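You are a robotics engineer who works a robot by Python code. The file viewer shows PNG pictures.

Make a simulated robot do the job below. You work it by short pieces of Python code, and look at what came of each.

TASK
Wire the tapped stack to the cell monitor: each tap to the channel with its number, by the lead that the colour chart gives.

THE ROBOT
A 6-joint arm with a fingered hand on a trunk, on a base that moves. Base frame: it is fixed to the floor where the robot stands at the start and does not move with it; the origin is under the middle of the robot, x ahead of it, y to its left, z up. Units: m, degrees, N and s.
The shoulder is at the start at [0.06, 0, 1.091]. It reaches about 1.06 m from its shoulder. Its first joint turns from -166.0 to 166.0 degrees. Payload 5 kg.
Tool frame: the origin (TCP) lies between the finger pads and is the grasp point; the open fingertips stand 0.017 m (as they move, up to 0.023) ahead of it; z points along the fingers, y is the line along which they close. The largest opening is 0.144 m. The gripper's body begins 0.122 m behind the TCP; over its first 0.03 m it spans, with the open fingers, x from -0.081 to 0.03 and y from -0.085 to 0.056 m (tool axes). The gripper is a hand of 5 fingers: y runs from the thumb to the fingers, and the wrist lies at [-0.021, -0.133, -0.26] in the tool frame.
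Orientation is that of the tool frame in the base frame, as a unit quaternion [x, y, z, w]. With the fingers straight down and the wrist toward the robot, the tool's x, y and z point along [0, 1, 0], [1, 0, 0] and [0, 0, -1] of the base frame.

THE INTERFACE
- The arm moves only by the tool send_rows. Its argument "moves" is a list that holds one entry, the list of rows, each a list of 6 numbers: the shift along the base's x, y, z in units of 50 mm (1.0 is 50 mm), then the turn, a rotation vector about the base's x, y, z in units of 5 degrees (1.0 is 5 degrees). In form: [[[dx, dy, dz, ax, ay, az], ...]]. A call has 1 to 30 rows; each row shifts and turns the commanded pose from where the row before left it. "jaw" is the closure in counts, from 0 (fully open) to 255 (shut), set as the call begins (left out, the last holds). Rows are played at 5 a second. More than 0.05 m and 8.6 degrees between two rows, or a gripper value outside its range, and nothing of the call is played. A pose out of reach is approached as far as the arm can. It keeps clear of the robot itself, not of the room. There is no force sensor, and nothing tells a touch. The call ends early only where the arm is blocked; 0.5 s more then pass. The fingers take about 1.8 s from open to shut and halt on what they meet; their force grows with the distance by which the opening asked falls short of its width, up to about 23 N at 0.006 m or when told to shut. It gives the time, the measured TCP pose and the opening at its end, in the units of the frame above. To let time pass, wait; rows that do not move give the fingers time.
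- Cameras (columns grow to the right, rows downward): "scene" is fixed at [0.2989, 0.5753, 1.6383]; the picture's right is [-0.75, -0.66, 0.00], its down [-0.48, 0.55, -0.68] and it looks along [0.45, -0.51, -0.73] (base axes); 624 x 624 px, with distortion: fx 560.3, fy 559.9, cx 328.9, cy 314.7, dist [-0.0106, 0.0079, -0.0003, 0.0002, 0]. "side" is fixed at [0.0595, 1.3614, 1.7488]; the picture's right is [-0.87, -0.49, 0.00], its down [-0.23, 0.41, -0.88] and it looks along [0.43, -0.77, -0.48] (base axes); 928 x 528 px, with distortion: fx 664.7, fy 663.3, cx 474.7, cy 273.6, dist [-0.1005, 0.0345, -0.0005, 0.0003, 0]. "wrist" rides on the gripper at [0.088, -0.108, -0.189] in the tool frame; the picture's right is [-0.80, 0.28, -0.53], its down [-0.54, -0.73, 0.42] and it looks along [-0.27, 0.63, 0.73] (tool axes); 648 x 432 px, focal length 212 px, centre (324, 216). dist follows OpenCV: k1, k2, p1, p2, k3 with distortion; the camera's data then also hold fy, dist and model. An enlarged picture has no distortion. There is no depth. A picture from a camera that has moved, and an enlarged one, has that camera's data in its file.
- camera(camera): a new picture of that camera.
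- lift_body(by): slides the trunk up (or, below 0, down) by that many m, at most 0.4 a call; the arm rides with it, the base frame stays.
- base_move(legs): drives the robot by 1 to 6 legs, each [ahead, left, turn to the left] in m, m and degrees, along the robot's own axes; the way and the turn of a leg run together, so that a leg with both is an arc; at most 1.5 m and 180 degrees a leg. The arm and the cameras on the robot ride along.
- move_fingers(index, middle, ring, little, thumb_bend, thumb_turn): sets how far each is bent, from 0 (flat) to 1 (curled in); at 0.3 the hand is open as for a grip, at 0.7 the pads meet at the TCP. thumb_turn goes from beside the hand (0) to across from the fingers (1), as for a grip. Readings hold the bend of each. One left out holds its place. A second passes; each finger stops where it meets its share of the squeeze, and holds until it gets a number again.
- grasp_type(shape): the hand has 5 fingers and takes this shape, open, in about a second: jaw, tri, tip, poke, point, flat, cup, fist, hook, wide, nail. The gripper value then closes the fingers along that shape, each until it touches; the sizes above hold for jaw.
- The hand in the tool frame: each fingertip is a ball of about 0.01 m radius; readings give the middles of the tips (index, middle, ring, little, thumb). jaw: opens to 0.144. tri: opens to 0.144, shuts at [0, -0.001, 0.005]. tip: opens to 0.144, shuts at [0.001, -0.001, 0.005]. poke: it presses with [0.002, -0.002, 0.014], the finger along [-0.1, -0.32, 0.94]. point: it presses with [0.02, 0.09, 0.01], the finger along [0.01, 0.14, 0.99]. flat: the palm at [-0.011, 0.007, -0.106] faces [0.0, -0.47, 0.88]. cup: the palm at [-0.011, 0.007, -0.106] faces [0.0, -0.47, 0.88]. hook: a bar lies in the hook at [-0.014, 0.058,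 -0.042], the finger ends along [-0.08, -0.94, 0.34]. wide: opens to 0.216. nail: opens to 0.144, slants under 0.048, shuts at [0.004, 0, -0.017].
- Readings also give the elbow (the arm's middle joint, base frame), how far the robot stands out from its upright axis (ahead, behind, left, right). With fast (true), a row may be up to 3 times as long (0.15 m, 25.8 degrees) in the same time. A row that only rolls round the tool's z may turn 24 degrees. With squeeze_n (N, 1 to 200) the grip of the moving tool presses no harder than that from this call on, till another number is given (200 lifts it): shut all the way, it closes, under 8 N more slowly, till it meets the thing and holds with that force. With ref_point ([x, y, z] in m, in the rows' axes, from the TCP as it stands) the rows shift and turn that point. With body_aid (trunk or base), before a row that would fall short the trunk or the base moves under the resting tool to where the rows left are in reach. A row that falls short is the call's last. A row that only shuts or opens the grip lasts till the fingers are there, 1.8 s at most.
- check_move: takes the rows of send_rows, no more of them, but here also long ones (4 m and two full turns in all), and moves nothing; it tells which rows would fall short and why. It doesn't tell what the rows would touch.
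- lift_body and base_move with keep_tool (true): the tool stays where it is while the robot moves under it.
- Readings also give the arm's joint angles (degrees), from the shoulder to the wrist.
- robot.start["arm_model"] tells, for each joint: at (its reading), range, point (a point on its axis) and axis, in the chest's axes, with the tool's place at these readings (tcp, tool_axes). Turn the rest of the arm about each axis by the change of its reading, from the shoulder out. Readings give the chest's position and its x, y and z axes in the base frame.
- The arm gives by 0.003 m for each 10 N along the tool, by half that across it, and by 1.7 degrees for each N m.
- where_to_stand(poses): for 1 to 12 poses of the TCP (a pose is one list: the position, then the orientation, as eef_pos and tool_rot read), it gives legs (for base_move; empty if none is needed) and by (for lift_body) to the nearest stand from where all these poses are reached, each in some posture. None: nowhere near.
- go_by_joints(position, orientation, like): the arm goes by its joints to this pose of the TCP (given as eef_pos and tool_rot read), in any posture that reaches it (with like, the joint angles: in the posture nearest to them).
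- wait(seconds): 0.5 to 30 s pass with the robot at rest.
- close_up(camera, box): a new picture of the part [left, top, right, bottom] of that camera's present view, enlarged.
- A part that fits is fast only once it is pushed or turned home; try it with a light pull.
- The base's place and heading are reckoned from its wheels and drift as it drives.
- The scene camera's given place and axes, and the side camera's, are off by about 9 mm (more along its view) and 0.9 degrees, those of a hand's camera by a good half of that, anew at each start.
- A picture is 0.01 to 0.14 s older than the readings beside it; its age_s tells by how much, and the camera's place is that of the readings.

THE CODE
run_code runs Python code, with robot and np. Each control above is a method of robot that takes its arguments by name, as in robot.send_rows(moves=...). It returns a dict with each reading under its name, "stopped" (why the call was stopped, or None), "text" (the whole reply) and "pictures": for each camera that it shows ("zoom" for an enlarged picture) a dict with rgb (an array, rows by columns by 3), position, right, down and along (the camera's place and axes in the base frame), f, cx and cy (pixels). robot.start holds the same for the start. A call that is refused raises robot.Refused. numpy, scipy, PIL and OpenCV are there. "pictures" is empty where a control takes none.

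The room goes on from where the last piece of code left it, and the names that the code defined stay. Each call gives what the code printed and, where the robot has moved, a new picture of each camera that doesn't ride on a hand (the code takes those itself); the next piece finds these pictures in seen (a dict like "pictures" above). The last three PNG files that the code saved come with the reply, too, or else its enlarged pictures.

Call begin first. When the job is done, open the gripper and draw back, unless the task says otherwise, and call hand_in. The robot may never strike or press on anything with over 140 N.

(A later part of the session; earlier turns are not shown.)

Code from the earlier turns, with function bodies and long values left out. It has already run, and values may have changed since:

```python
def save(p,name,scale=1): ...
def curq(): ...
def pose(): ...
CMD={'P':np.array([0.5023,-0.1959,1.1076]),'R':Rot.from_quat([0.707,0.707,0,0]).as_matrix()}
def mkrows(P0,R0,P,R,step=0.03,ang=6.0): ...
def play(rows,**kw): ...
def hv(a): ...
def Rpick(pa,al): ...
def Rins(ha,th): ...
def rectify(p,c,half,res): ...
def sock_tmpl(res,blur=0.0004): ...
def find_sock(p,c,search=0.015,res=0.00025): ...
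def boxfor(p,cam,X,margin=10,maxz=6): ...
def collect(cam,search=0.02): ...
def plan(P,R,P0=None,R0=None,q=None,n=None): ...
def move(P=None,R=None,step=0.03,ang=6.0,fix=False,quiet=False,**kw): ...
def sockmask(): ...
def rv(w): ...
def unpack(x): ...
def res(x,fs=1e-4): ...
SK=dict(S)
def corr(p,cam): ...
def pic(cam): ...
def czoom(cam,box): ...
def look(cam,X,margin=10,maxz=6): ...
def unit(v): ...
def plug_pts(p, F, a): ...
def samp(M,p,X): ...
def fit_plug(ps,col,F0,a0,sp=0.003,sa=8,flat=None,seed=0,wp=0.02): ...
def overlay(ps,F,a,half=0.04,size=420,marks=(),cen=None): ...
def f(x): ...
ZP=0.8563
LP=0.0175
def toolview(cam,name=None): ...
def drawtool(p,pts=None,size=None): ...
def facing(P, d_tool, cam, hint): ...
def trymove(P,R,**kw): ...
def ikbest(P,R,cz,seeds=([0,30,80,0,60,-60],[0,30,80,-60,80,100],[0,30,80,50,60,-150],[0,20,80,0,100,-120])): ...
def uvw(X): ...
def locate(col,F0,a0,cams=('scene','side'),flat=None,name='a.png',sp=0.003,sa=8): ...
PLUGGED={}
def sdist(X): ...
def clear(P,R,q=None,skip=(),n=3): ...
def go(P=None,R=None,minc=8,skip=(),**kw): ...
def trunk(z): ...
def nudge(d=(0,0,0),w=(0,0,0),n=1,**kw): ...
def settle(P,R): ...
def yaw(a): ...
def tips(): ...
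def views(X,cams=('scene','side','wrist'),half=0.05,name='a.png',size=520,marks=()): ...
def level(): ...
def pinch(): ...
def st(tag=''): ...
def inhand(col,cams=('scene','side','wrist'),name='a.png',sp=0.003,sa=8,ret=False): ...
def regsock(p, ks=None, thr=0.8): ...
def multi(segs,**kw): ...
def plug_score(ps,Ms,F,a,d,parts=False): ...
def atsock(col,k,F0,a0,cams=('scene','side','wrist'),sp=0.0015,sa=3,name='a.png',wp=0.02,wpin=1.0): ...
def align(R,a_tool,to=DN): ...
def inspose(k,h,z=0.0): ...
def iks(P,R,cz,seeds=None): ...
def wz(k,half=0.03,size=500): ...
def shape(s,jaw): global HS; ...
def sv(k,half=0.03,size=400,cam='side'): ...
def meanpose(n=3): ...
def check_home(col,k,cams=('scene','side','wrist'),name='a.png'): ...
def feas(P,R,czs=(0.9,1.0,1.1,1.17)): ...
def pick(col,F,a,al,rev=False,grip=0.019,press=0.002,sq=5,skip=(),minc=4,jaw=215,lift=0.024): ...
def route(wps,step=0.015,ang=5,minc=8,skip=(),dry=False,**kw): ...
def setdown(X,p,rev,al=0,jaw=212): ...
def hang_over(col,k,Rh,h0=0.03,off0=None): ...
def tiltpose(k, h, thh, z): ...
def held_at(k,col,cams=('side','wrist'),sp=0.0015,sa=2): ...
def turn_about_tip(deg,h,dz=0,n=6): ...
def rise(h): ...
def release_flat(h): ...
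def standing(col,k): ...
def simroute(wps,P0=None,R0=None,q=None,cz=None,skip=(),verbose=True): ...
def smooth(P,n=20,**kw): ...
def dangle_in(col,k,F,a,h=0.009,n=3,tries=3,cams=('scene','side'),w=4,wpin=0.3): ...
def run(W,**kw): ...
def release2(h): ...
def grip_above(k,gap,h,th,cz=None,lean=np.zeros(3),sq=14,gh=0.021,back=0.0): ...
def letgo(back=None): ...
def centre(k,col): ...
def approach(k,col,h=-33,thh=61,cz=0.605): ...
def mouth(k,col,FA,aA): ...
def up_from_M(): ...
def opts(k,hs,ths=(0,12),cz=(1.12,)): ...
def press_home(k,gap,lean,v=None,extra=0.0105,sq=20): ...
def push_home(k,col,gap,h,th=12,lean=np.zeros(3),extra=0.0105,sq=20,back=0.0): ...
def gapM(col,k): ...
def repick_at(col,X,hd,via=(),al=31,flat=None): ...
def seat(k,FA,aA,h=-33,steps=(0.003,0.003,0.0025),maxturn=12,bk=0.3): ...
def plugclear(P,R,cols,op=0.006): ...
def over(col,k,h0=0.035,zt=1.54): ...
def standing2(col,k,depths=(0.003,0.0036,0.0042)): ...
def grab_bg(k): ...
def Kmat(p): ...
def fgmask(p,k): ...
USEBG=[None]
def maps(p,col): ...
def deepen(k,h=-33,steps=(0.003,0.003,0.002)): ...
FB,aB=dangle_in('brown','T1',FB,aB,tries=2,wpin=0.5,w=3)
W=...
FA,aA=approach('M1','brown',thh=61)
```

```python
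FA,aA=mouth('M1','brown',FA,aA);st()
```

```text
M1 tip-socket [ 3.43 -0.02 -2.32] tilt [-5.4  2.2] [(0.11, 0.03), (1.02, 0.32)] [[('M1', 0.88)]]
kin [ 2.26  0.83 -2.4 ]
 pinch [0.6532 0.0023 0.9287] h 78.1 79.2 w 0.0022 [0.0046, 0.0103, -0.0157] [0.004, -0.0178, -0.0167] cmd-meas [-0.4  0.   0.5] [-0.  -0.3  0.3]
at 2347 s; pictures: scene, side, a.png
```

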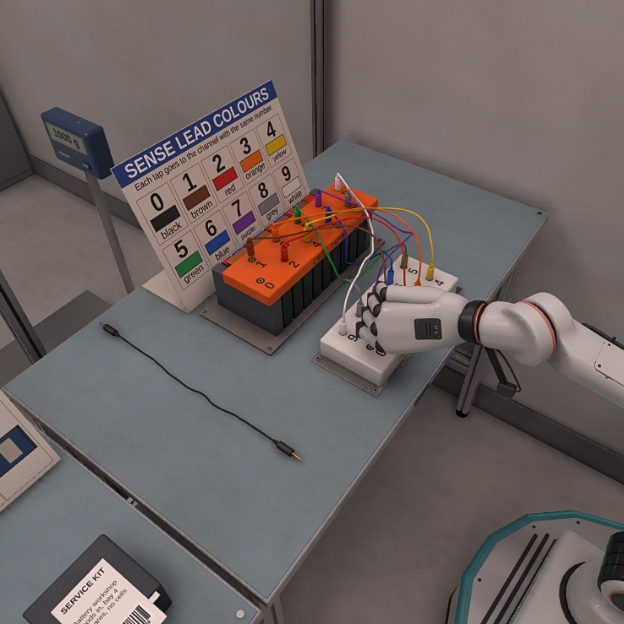

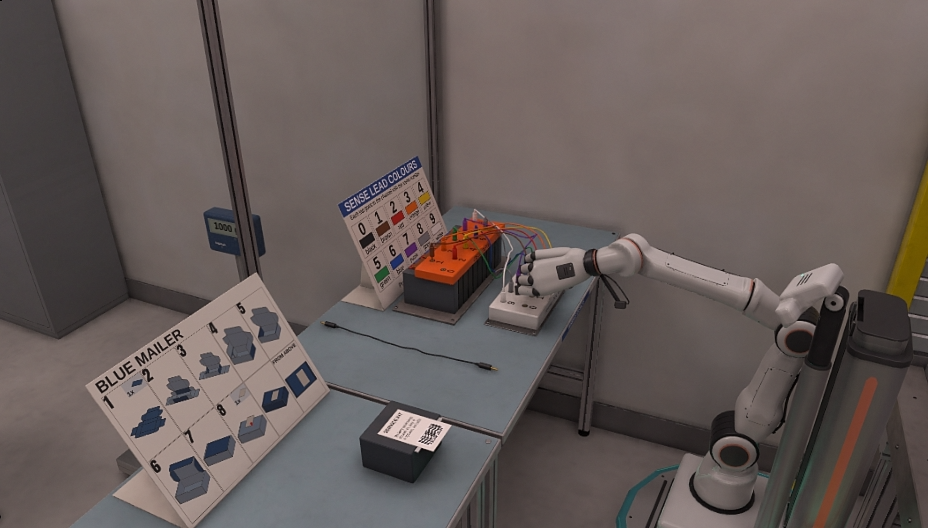

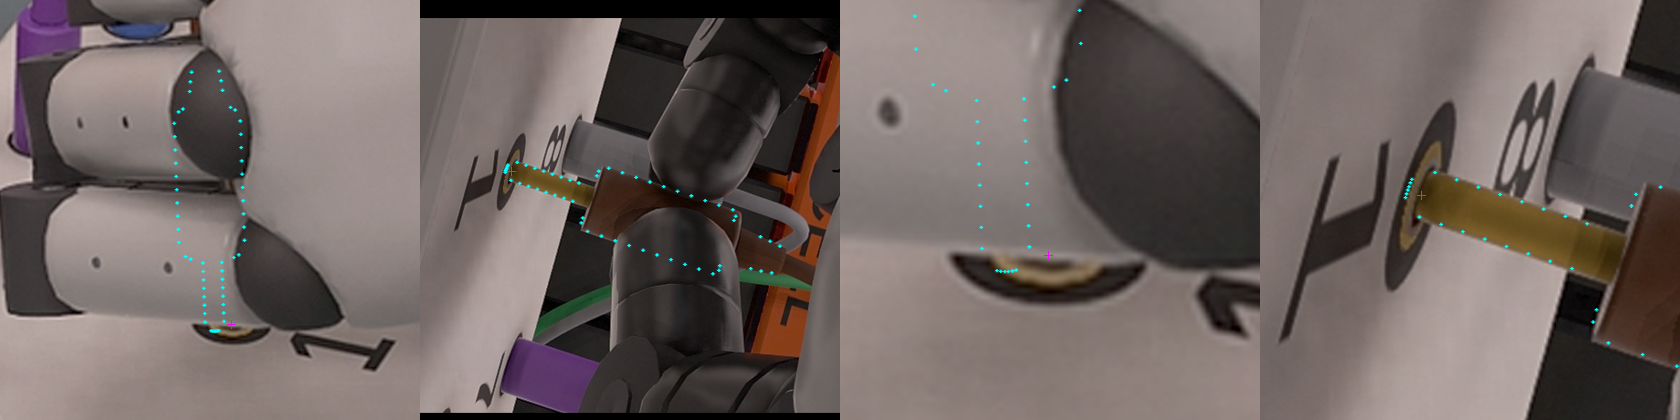

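```python
FA=SK['M1']+np.array([0.0013,0.0004,-0.0024])-LP*aA
seat('M1',FA,aA,steps=(0.0025,0.0025),bk=0.15)
```

```text
pinch [0.6492 0.0032 0.9254] h 74.9 75.9 w 0.0021 [0.0046, 0.0103, -0.0157] [0.004, -0.0178, -0.0167] cmd-meas [-0.2  0.7 -0.3] [ 0.1 -0.3 -0.2]
 pinch [0.648  0.0038 0.9231] h 72.0 74.2 w 0.0033 [0.0055, 0.0102, -0.0164] [0.0034, -0.017, -0.0167] cmd-meas [ 0.4  0.8 -0.5] [ 0.1 -0.3 -0.3]
[(16, 'itip', 'monitor'), (17, 'tIP', 'monitor'), (19, 'ttip', 'monitor')]
at 2351 s; pictures: scene, side, b.png
```

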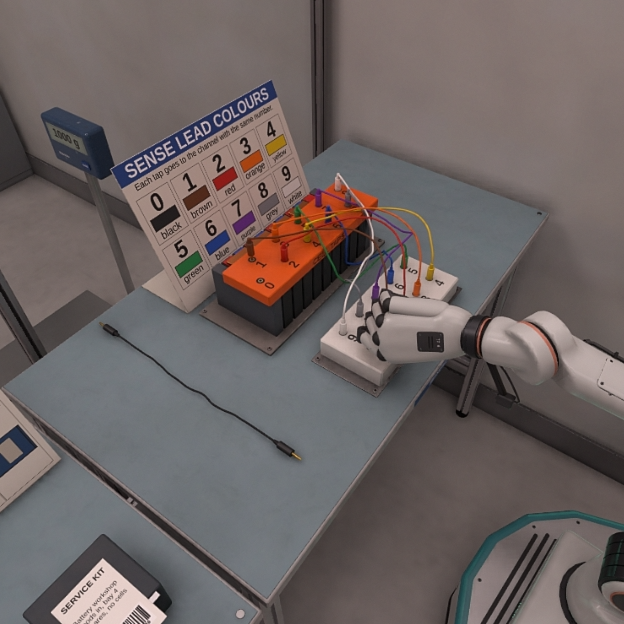

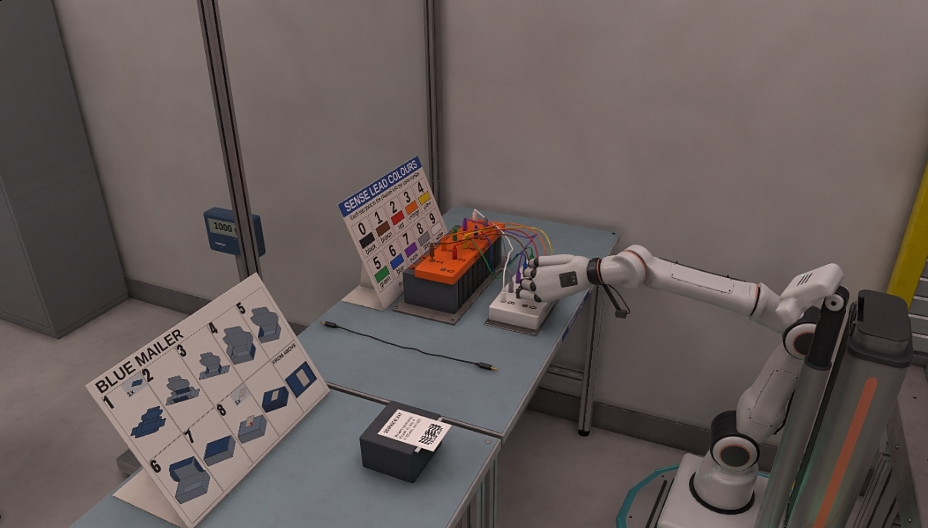

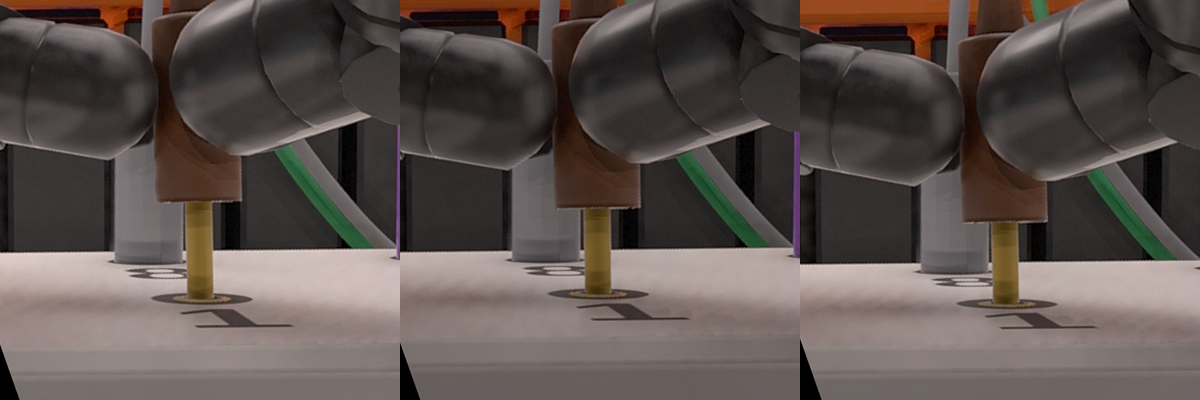

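```python
nudge([0,0,-0.0012],n=2);deepen('M1')
```

```text
pinch [ 0.6546 -0.0009  0.9253] h 74.3 76.3 w 0.0165 [0.0043, 0.0194, -0.0154] [0.0029, -0.0196, -0.0174] cmd-meas [0.1 0.8 0.9] [-0.3 -0.3 -0. ]
 pinch [ 0.6524 -0.0007  0.9257] h 74.2 77.2 w 0.0078 [0.0048, 0.0133, -0.0158] [0.0029, -0.0162, -0.0191] cmd-meas [ 0.3  0.2 -2.3] [-0.2 -0.2  0.1]
 pinch [ 0.6511 -0.0008  0.9199] h 68.4 71.4 w 0.0078 [0.0048, 0.0133, -0.0158] [0.0029, -0.0162, -0.0191] cmd-meas [1.5 0.5 0.5] [-0.2 -0.3  0.2]
 pinch [0.6519 0.0012 0.9216] h 70.1 73.1 w 0.0078 [0.0048, 0.0133, -0.0158] [0.0029, -0.0162, -0.0191] cmd-meas [ 0.5 -1.5 -3.1] [-0.4 -0.4  0.1]
[(14, 'itip', 'monitor'), (14, 'tIP', 'monitor'), (16, 'ttip', 'monitor')]
at 2359 s; pictures: scene, side, b.png
```

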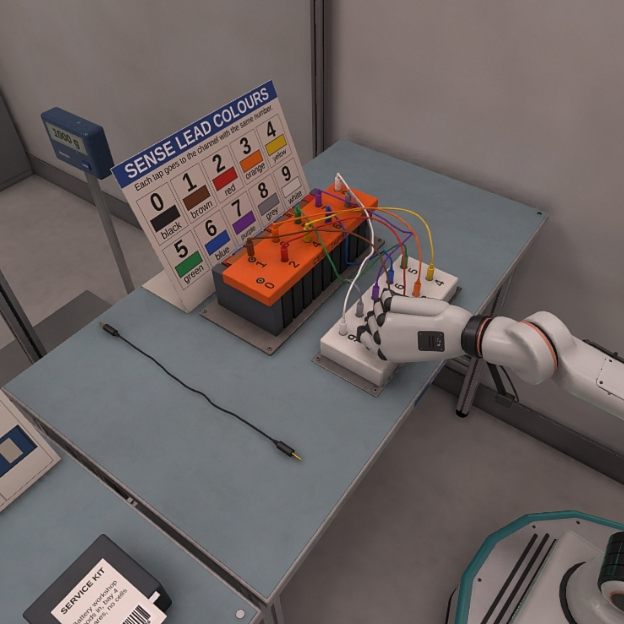

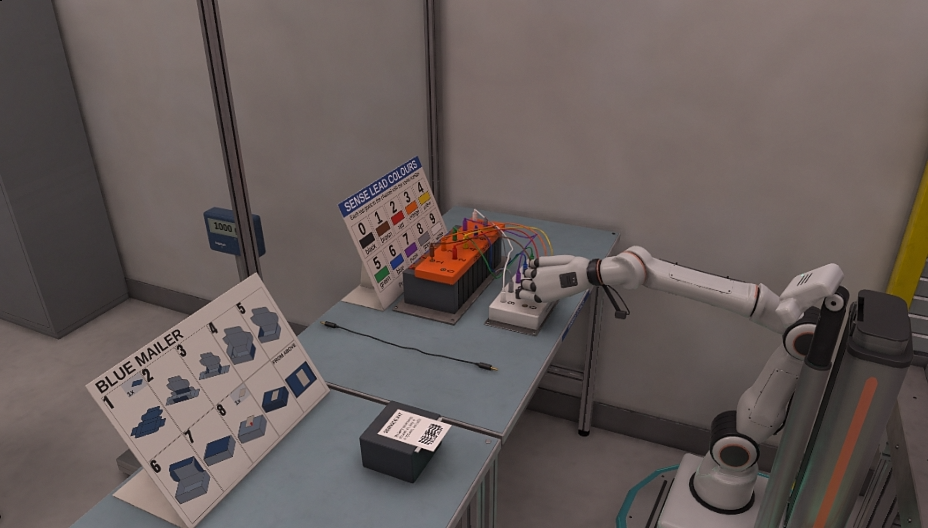

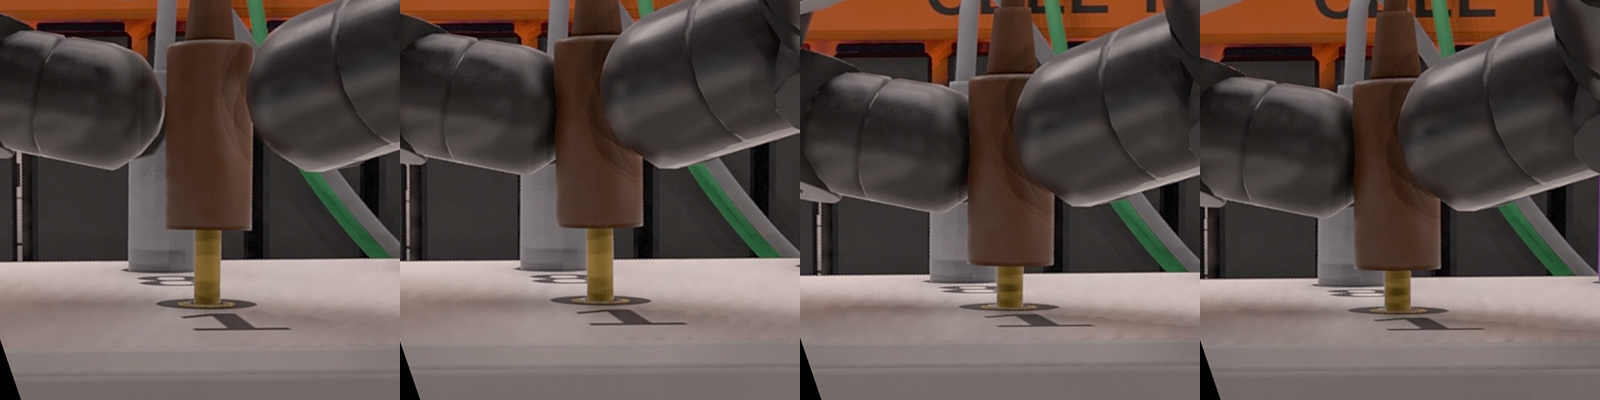

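```python
release2(-33);up_from_M()
T=SK['T1'];run([1.05,([T[0]-0.06,T[1]+0.03,1.2],Rins(-45,15)),1.12])
USEBG[0]='T1'
gap,lean=standing('brown','T1');print(gap,lean);opts('T1',(-75,-90,-105),(10,18))
```

```text
T1 tip-socket [-0.29  0.14 -3.77] tilt [ 1.1 -3.5] [(0.26, 0.7), (0.52, 0.6), (0.18, 0.5)] [[('T0', 0.98), ('T1', 0.83)]]
gap 13.7 lean [-1.0335  2.4642  0.    ]
0.013697689526746548 [-0.0005  0.0012  0.    ]
-75 10 [(22, 'tIP', 'T2'), (27, 'ttip', 'T2'), (41, 'tMCP', 'T2')] (1.12, [-10, 43, 64, -20, 40, -12])
-75 18 [(25, 'tIP', 'T2'), (28, 'ttip', 'T2'), (45, 'tMCP', 'T2')] (1.12, [-13, 43, 65, -34, 41, -3])
-90 10 [(30, 'tIP', 'T2'), (30, 'ttip', 'T2'), (49, 'rDIP', 'T3')] (1.12, [-13, 45, 61, -37, 48, 12])
-90 18 [(30, 'ttip', 'T2'), (33, 'tIP', 'T2'), (52, 'itip', 'T3')] (1.12, [-16, 47, 58, -49, 54, 14])
-105 10 [(34, 'ttip', 'T2'), (38, 'tIP', 'T2'), (40, 'rPIP', 'T3')] (1.12, [-15, 49, 54, -49, 61, 26])
-105 18 [(34, 'ttip', 'T2'), (42, 'tIP', 'T2'), (47, 'itip', 'T3')] (1.12, [-18, 54, 46, -58, 71, 22])
at 2388 s; pictures: scene, side, 3027_zoom.png, 3028_zoom.png, 3030_zoom.png
```

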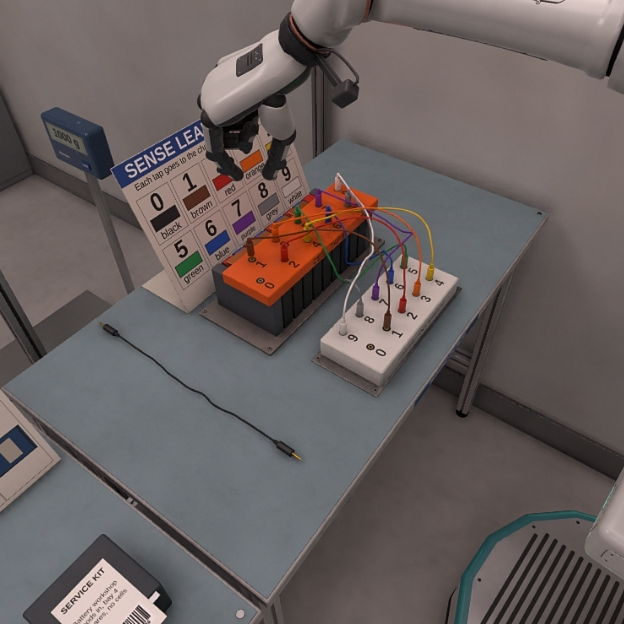

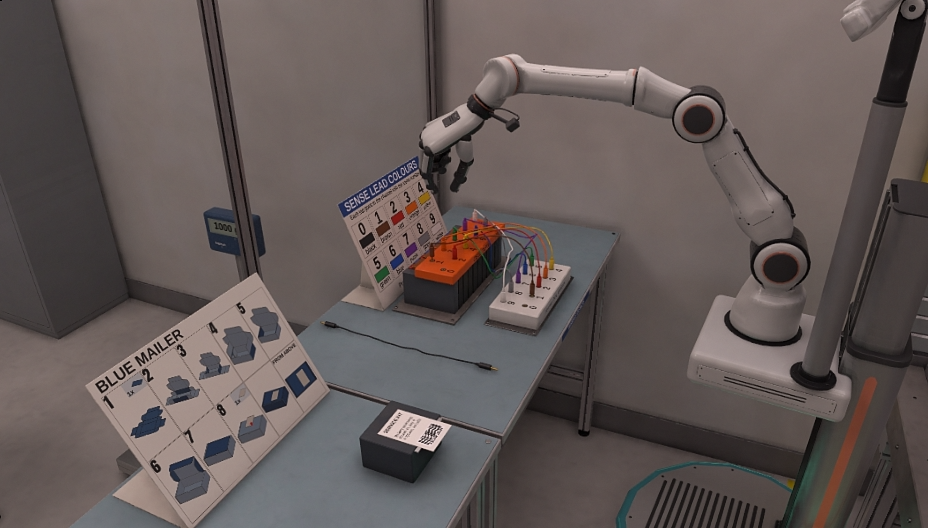

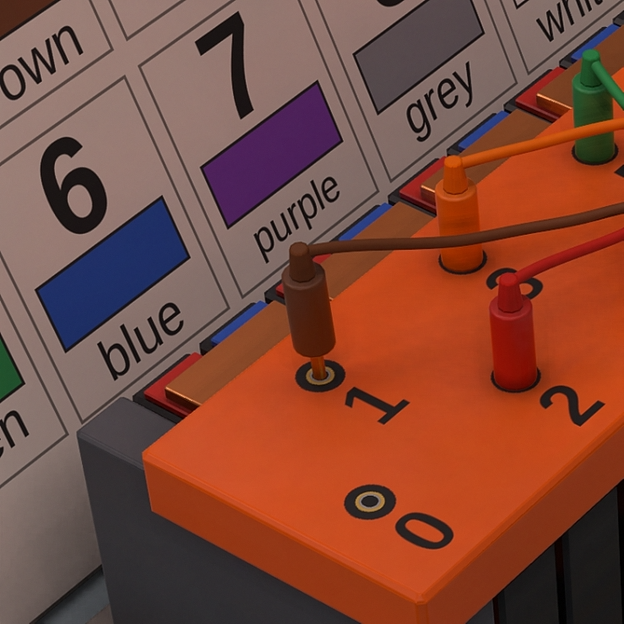

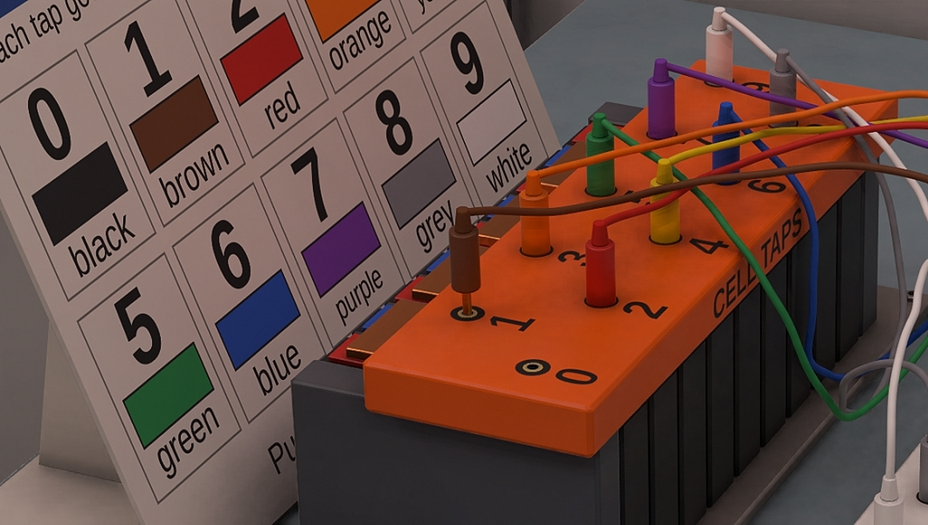

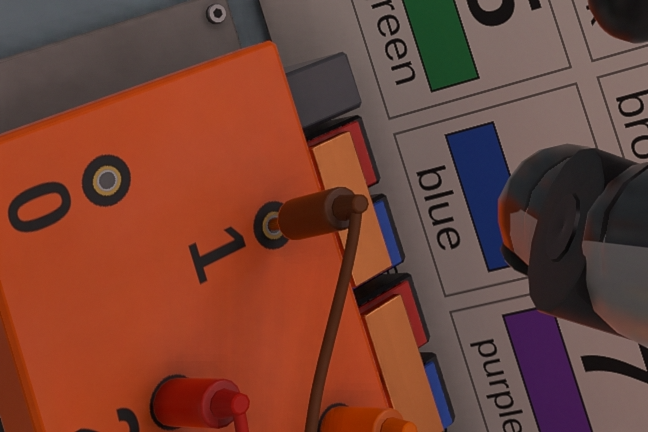

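```python
push_home('T1','brown',gap,-98,12,lean)
```

```text
open pinch [0.8986 0.0912 1.0122] h 161.6 162.8 w 0.0268 [0.0006, 0.0215, 0.0053] [-0.0003, -0.0242, 0.0043] cmd-meas [ 0.9 -1.5  0.9] [ 0.  -0.  -0.3]
closed pinch [0.9    0.092  1.0128] h 161.6 164.0 w 0.0109 [0.0018, 0.0136, 0.0053] [0.0003, -0.0136, 0.0031] cmd-meas [ 1.  -1.4  0.7] [-0.   0.1 -0.3]
 pinch [0.9    0.0888 1.0102] h 159.0 161.3 w 0.011 [0.0018, 0.0136, 0.0053] [0.0003, -0.0136, 0.0031] cmd-meas [ 1.5  0.5 -4.4] [ 0.1  0.3 -0.2]
 pinch [0.9004 0.0881 1.0039] h 152.7 155.1 w 0.0108 [0.0019, 0.0126, 0.0047] [-0.002, -0.0141, 0.0029] cmd-meas [  0.3   0.4 -10. ] [-0.1  0.5 -0.2]
 pinch [0.8988 0.0887 1.0019] h 150.3 153.5 w 0.0107 [0.0019, 0.0126, 0.0047] [-0.0032, -0.0153, 0.0023] cmd-meas [  1.2  -0.7 -11.6] [-0.3  0.5 -0.2]
pinch went down 10.9 of 13.7
at 2401 s; pictures: scene, side, a.png
```

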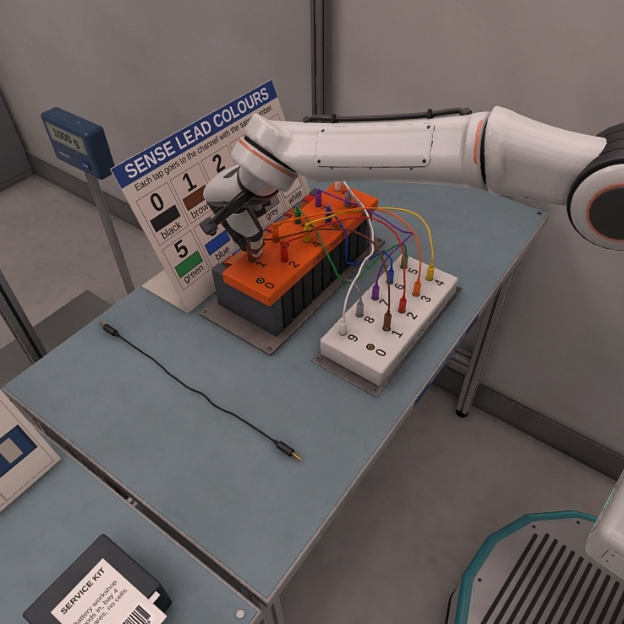

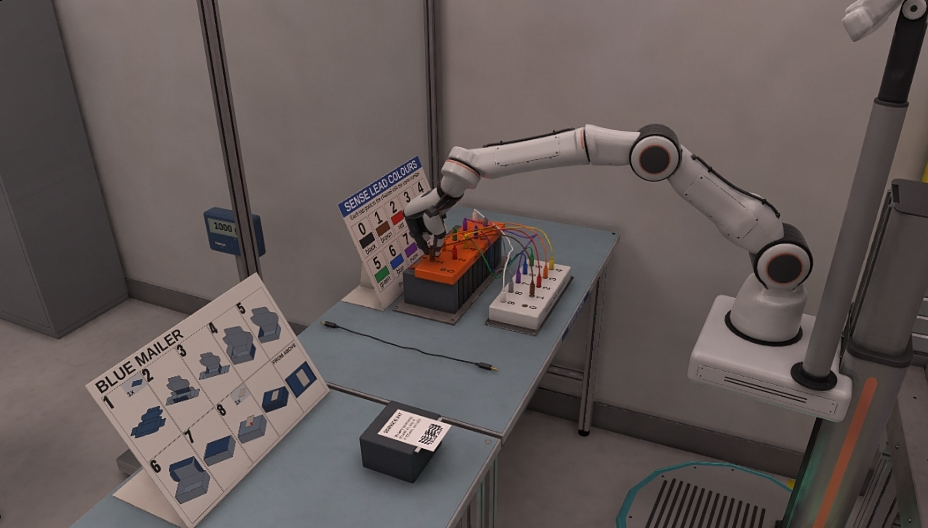

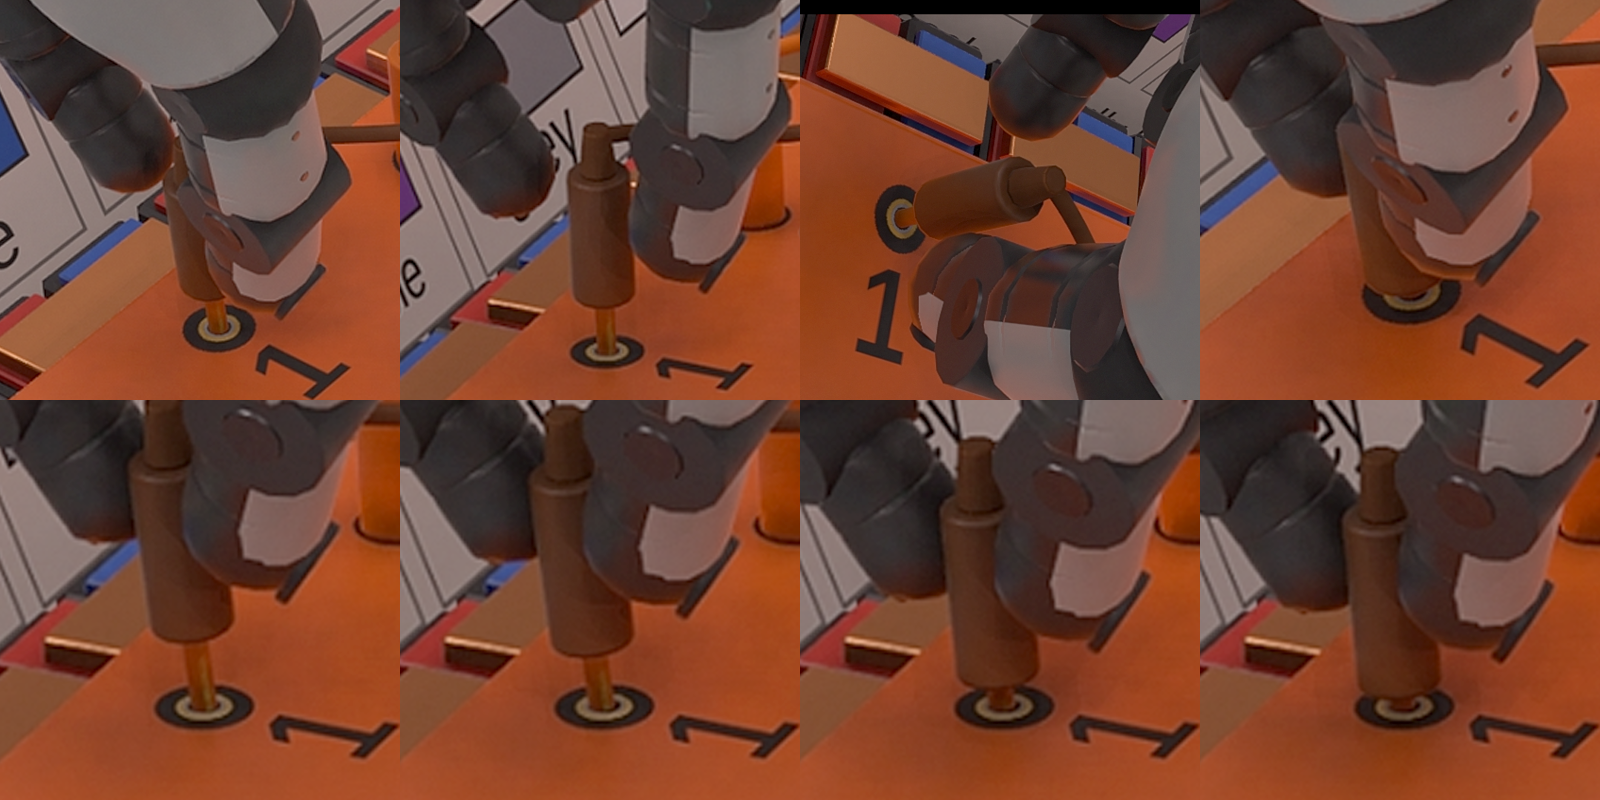

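```python
def ease():
    d=pose()[0][2]-CMD['P'][2];nudge([0,0,float(np.clip(d,0.004,0.012))],n=3);nudge(n=1,jaw=255,squeeze_n=3);nudge([0,0,0.002],n=2);nudge(n=2,jaw=210,squeeze_n=200);st()
ease()
save(views(SK['T1']+[0,0,0.018],name=None,half=0.035,size=400),'b.png')
nudge([-0.0028,-0.0005,0.0],n=2);nudge(n=2,jaw=255,squeeze_n=20);st('closed')
press_home('T1',0.0045,np.zeros(3),extra=0.0115)
```

```text
pinch [0.8988 0.0898 1.0032] h 152.5 154.0 w 0.0273 [0.0013, 0.0218, 0.0054] [0.0001, -0.0248, 0.0041] cmd-meas [ 1.2 -0.7 -0.8] [ 0.   0.  -0.2]
closed pinch [0.8973 0.0869 1.0023] h 151.7 153.0 w 0.0085 [0.0006, 0.015, 0.0055] [-0.0008, -0.0128, 0.0045] cmd-meas [2.3 0.5 0. ] [ 0.   0.  -0.2]
 pinch [0.898  0.0886 0.9965] h 145.5 147.4 w 0.0093 [0.0018, 0.0146, 0.006] [-0.0008, -0.0128, 0.0045] cmd-meas [ 1.5 -0.6 -6.5] [-0.1  0.3 -0.2]
 pinch [0.8981 0.0885 0.9963] h 145.2 147.5 w 0.0098 [0.0018, 0.0146, 0.006] [-0.001, -0.0132, 0.004] cmd-meas [  1.2  -0.5 -10.1] [-0.3  0.5 -0.1]
pinch went down 6.0 of 4.5
at 2411 s; pictures: scene, side, b.png, a.png
```

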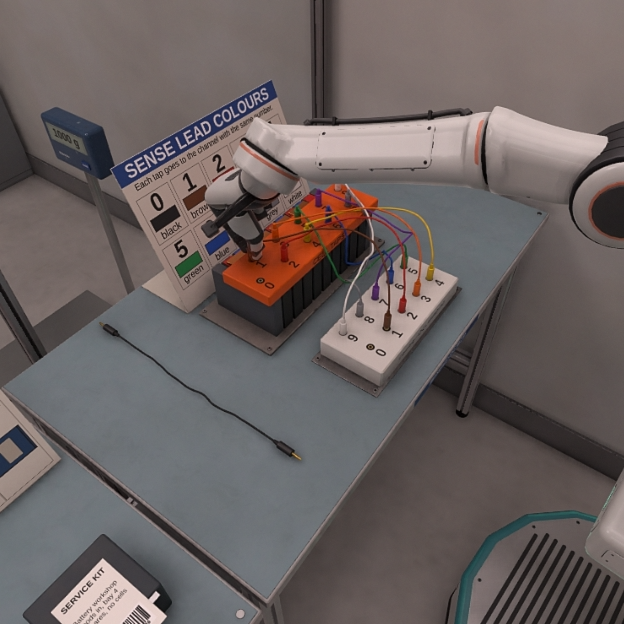

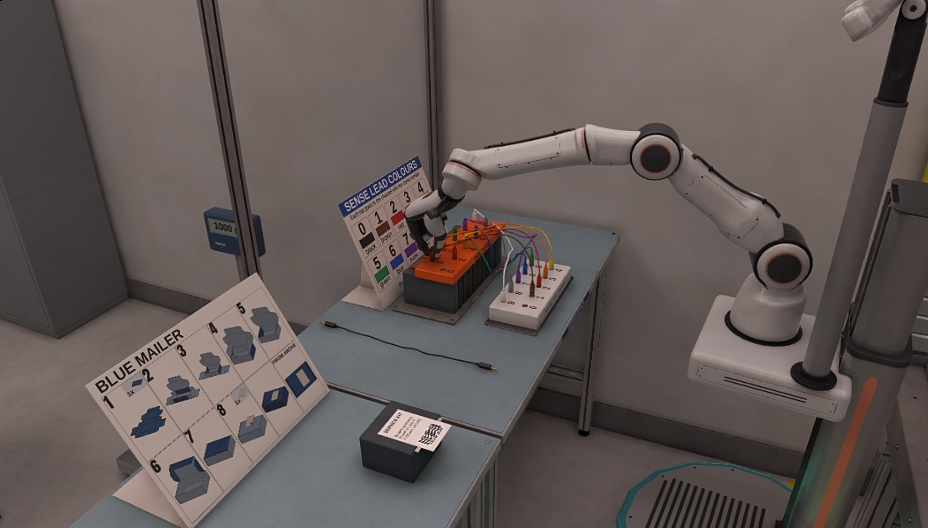

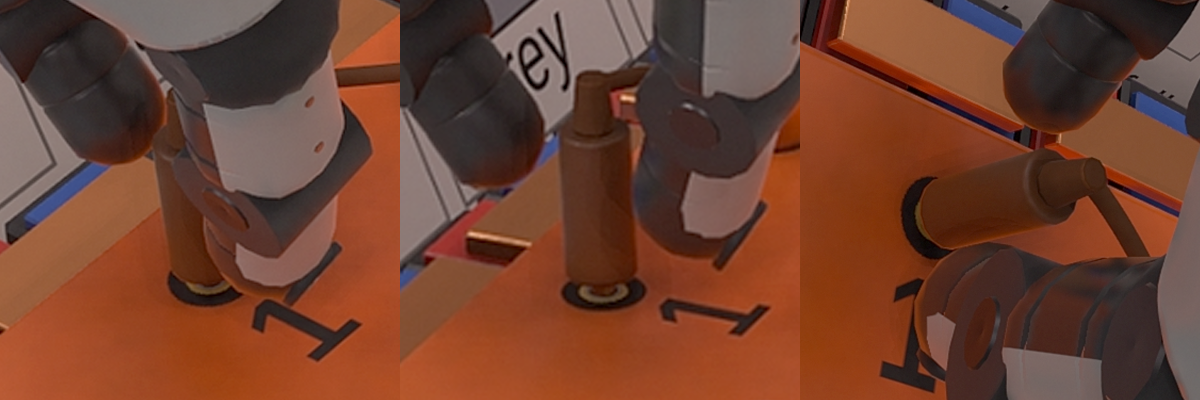

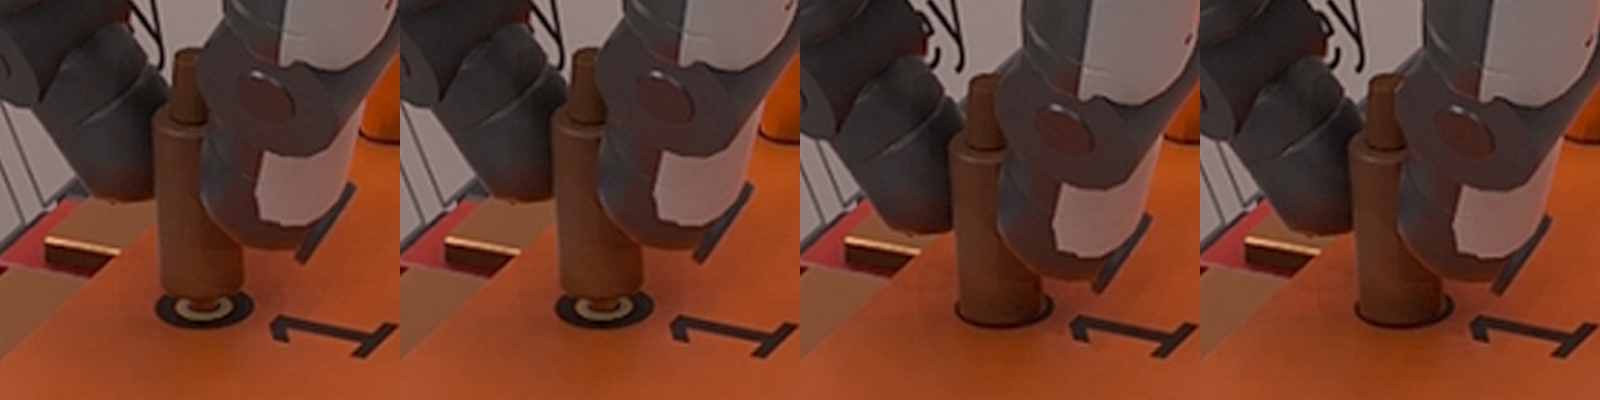

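```python
letgo();run([([0.85,0.11,1.18],Rins(-60,12))]);g=check_home('brown','T1');USEBG[0]=None
if g<0.001: PLUGGED['T1']='brown'
M=SK['M1'];run([((0.72,0.05,1.19),Rpick(50,10)),1.0,((M[0]-0.02,M[1]+0.025,1.16),Rpick(0,12))])
gap,lean=gapM('brown','M1');opts('M1',(-215,-205),(-12,),(1.0,))
```

```text
T1 tip-socket [ -0.69   0.14 -17.69] tilt [-1.4 -0.2] [(0.04, 0.61), (0.03, 0.52), (0.09, 0.47)] [[('T0', 0.98)]]
T1 GAP -0.2 mm
M1 tip-socket [ -0.07  -0.04 -11.03] tilt [-0.5  0.4] [(0.04, 0.83), (0.11, 0.9), (0.03, 0.47)] [[('M0', 0.98)]]
gap 0.006470383439212579
-215 -12 [(24, 'iDIP', 'M2'), (25, 'itip', 'M2'), (33, 'ttip', 'M8')] (1.0, [-19, 29, 83, -67, 115, 115])
-205 -12 [(19, 'iDIP', 'M2'), (22, 'itip', 'M2'), (28, 'iPIP', 'M2')] (1.0, [-19, 25, 89, -67, 106, 113])
at 2427 s; pictures: scene, side, a.png, b.png
```

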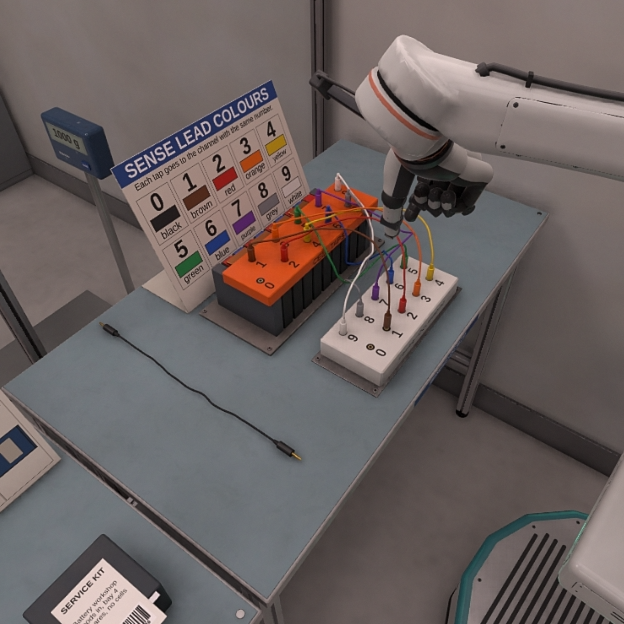

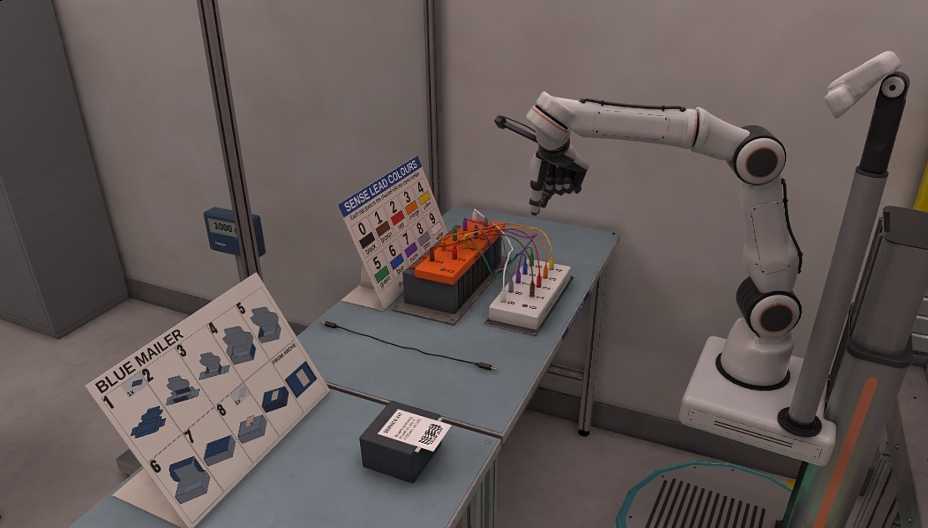

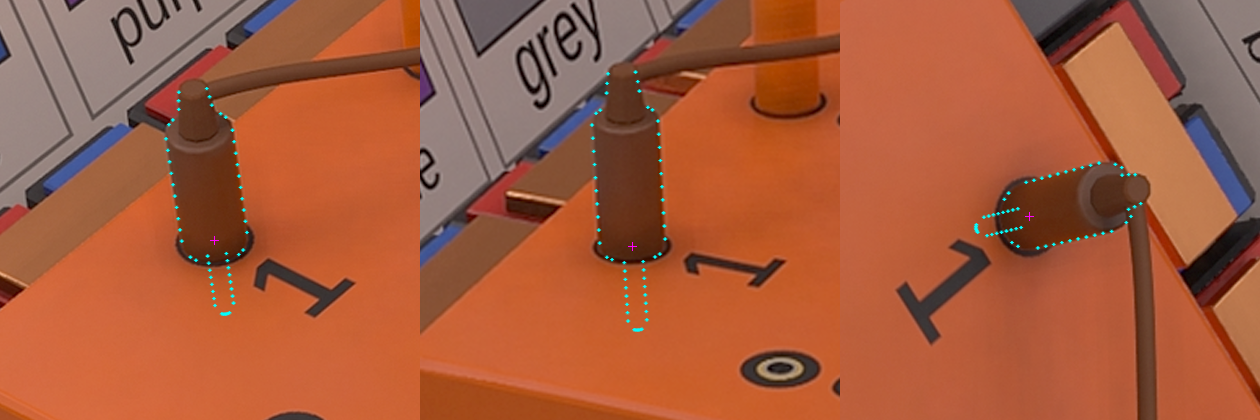

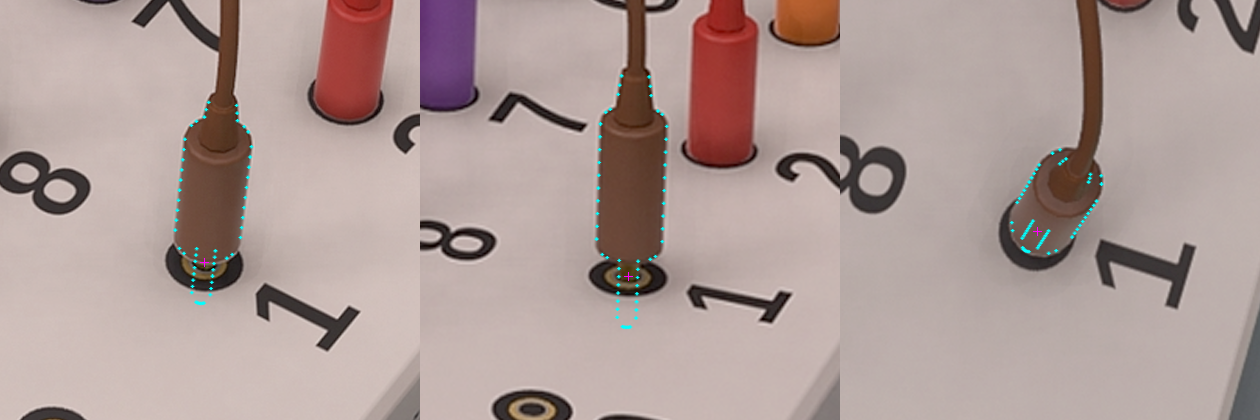

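```python
push_home('M1','brown',gap,-212,-12,lean,back=0.035)
```

```text
open pinch [ 0.6522 -0.0011  0.9207] h 69.9 71.5 w 0.0243 [0.0, 0.0235, 0.0057] [-0.0009, -0.0238, 0.0038] cmd-meas [ 1.7 -1.2  2.5] [0.2 0.1 0.1]
closed pinch [ 0.6544 -0.0001  0.9205] h 69.5 71.6 w 0.0065 [0.0016, 0.0122, 0.0061] [0.0002, -0.0163, 0.0036] cmd-meas [ 1.6 -1.3  2.8] [0.2 0.1 0.1]
 pinch [ 0.6536 -0.0002  0.9144] h 63.3 65.4 w 0.0076 [0.0016, 0.0122, 0.0061] [0.0002, -0.0163, 0.0036] cmd-meas [ 2.4 -1.2 -4. ] [0.2 0.4 0.1]
 pinch [ 0.6542 -0.0021  0.9137] h 62.6 64.7 w 0.0077 [0.0016, 0.0122, 0.0061] [0.0002, -0.0163, 0.0036] cmd-meas [ 1.8  0.7 -7.3] [0.3 0.5 0.1]
pinch went down 6.9 of 6.5
at 2440 s; pictures: scene, side, a.png
```

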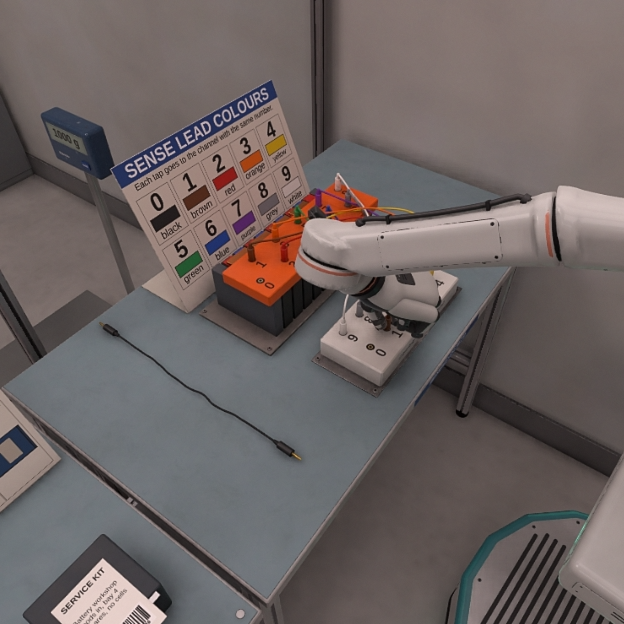

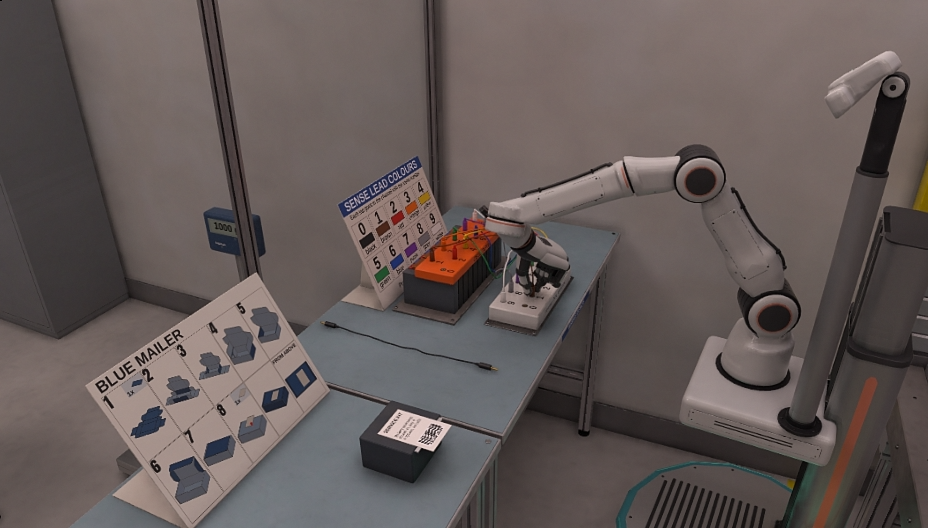

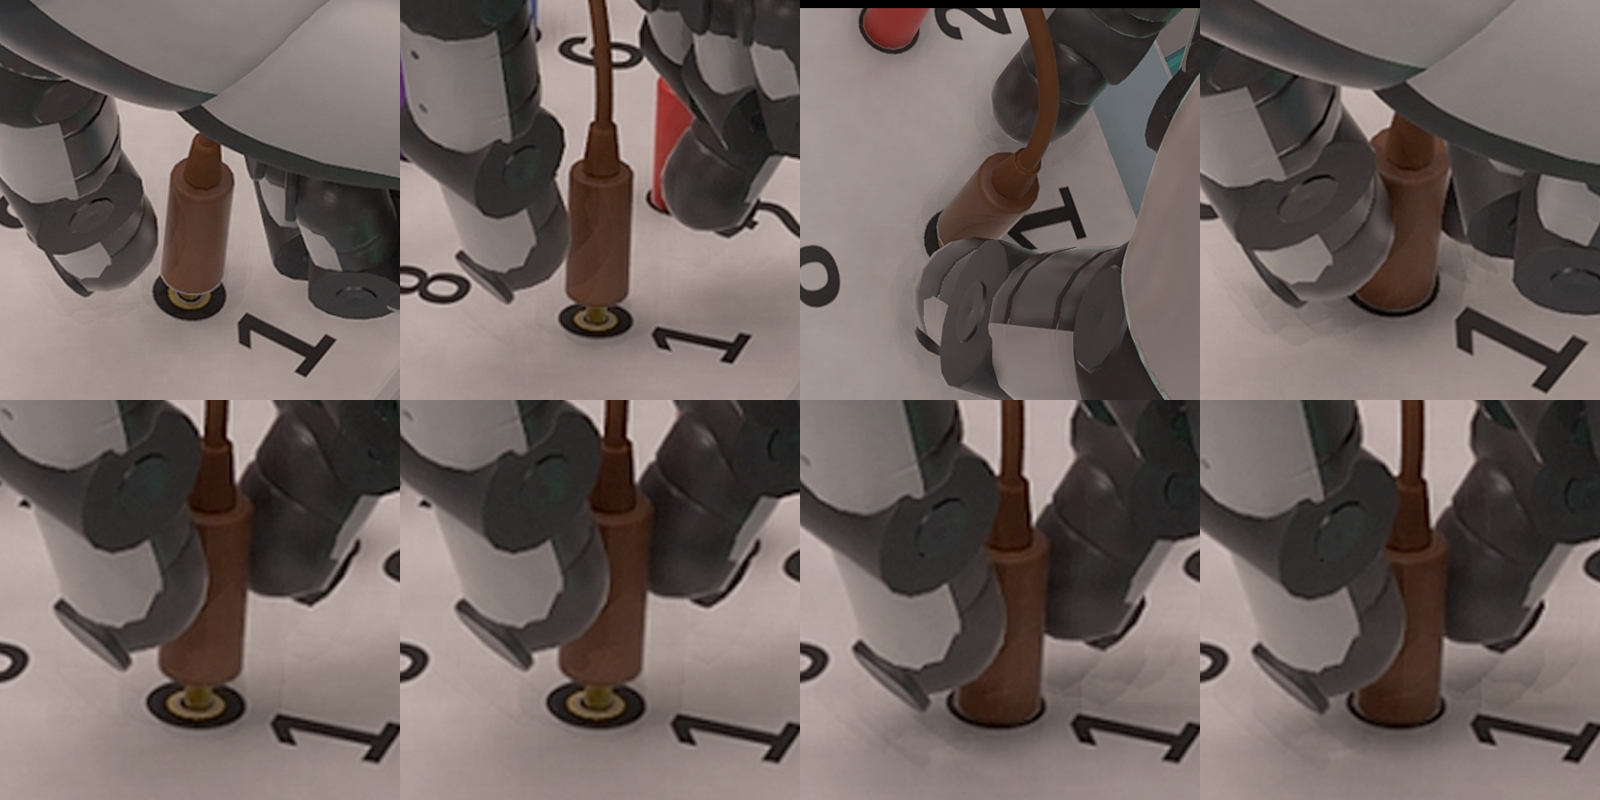

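```python
letgo(0.035*hv(-212));run([((M[0]-0.03,M[1]+0.03,1.17),Rpick(0,12))]);g=check_home('brown','M1')
if g<0.001: PLUGGED['M1']='brown'
shape('nail',215)
Wk=[((0.64,0.15,1.17),Rpick(70,10)),((0.64,0.25,1.12),Rpick(130,5)),((0.645,0.28,1.03),Rpick(185,0))]
print(simroute(Wk+[((0.645,0.28,0.846),Rpick(185,0))],skip=('table',)))
run(Wk)
F,a=locate('black',np.array([0.6264,0.2784,ZP]),hv(185),cams=('scene','side','wrist'),flat=ZP,name='b.png');st()
```

```text
M1 tip-socket [ -0.05   0.1  -17.49] tilt [-0.1  0.7] [(0.01, 0.82), (0.01, 0.81), (0.03, 0.44)] [[('M0', 0.98)]]
M1 GAP 0.0 mm
[0.64 0.15 1.17] [-24.  -2.  89. -42.  73.  33.] True step 4 minJ5 73 (242, 'itip', 'M1')
[0.64 0.25 1.12] [-20.   8.  83.   1.  65. -41.] True step 5 minJ5 61 (224, 'rPIP', 'lid')
[0.645 0.28  1.03 ] [ -18.   27.   69.   10.   91. -110.] True step 6 minJ5 66 (181, 'tIP', 'lid')
[0.645 0.28  0.846] [ -18.   34.   85.   24.   69. -118.] True step 3 minJ5 69 (106, 'tMCP', 'monitor')
True
black F [0.6267 0.2782 0.857 ] yaw -175.9 elev -0.2 [(1.09, 0.6), (0.96, 0.62), (1.08, 0.51)]
 pinch [0.6395 0.2807 1.0465] h 195.4 197.5 w 0.0221 [0.0042, 0.0219, -0.0156] [0.0024, -0.0233, -0.0177] cmd-meas [ 2.3 -1.7  0.2] [ 0.1  0.  -0. ]
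at 2462 s; pictures: scene, side, a.png, b.png
```

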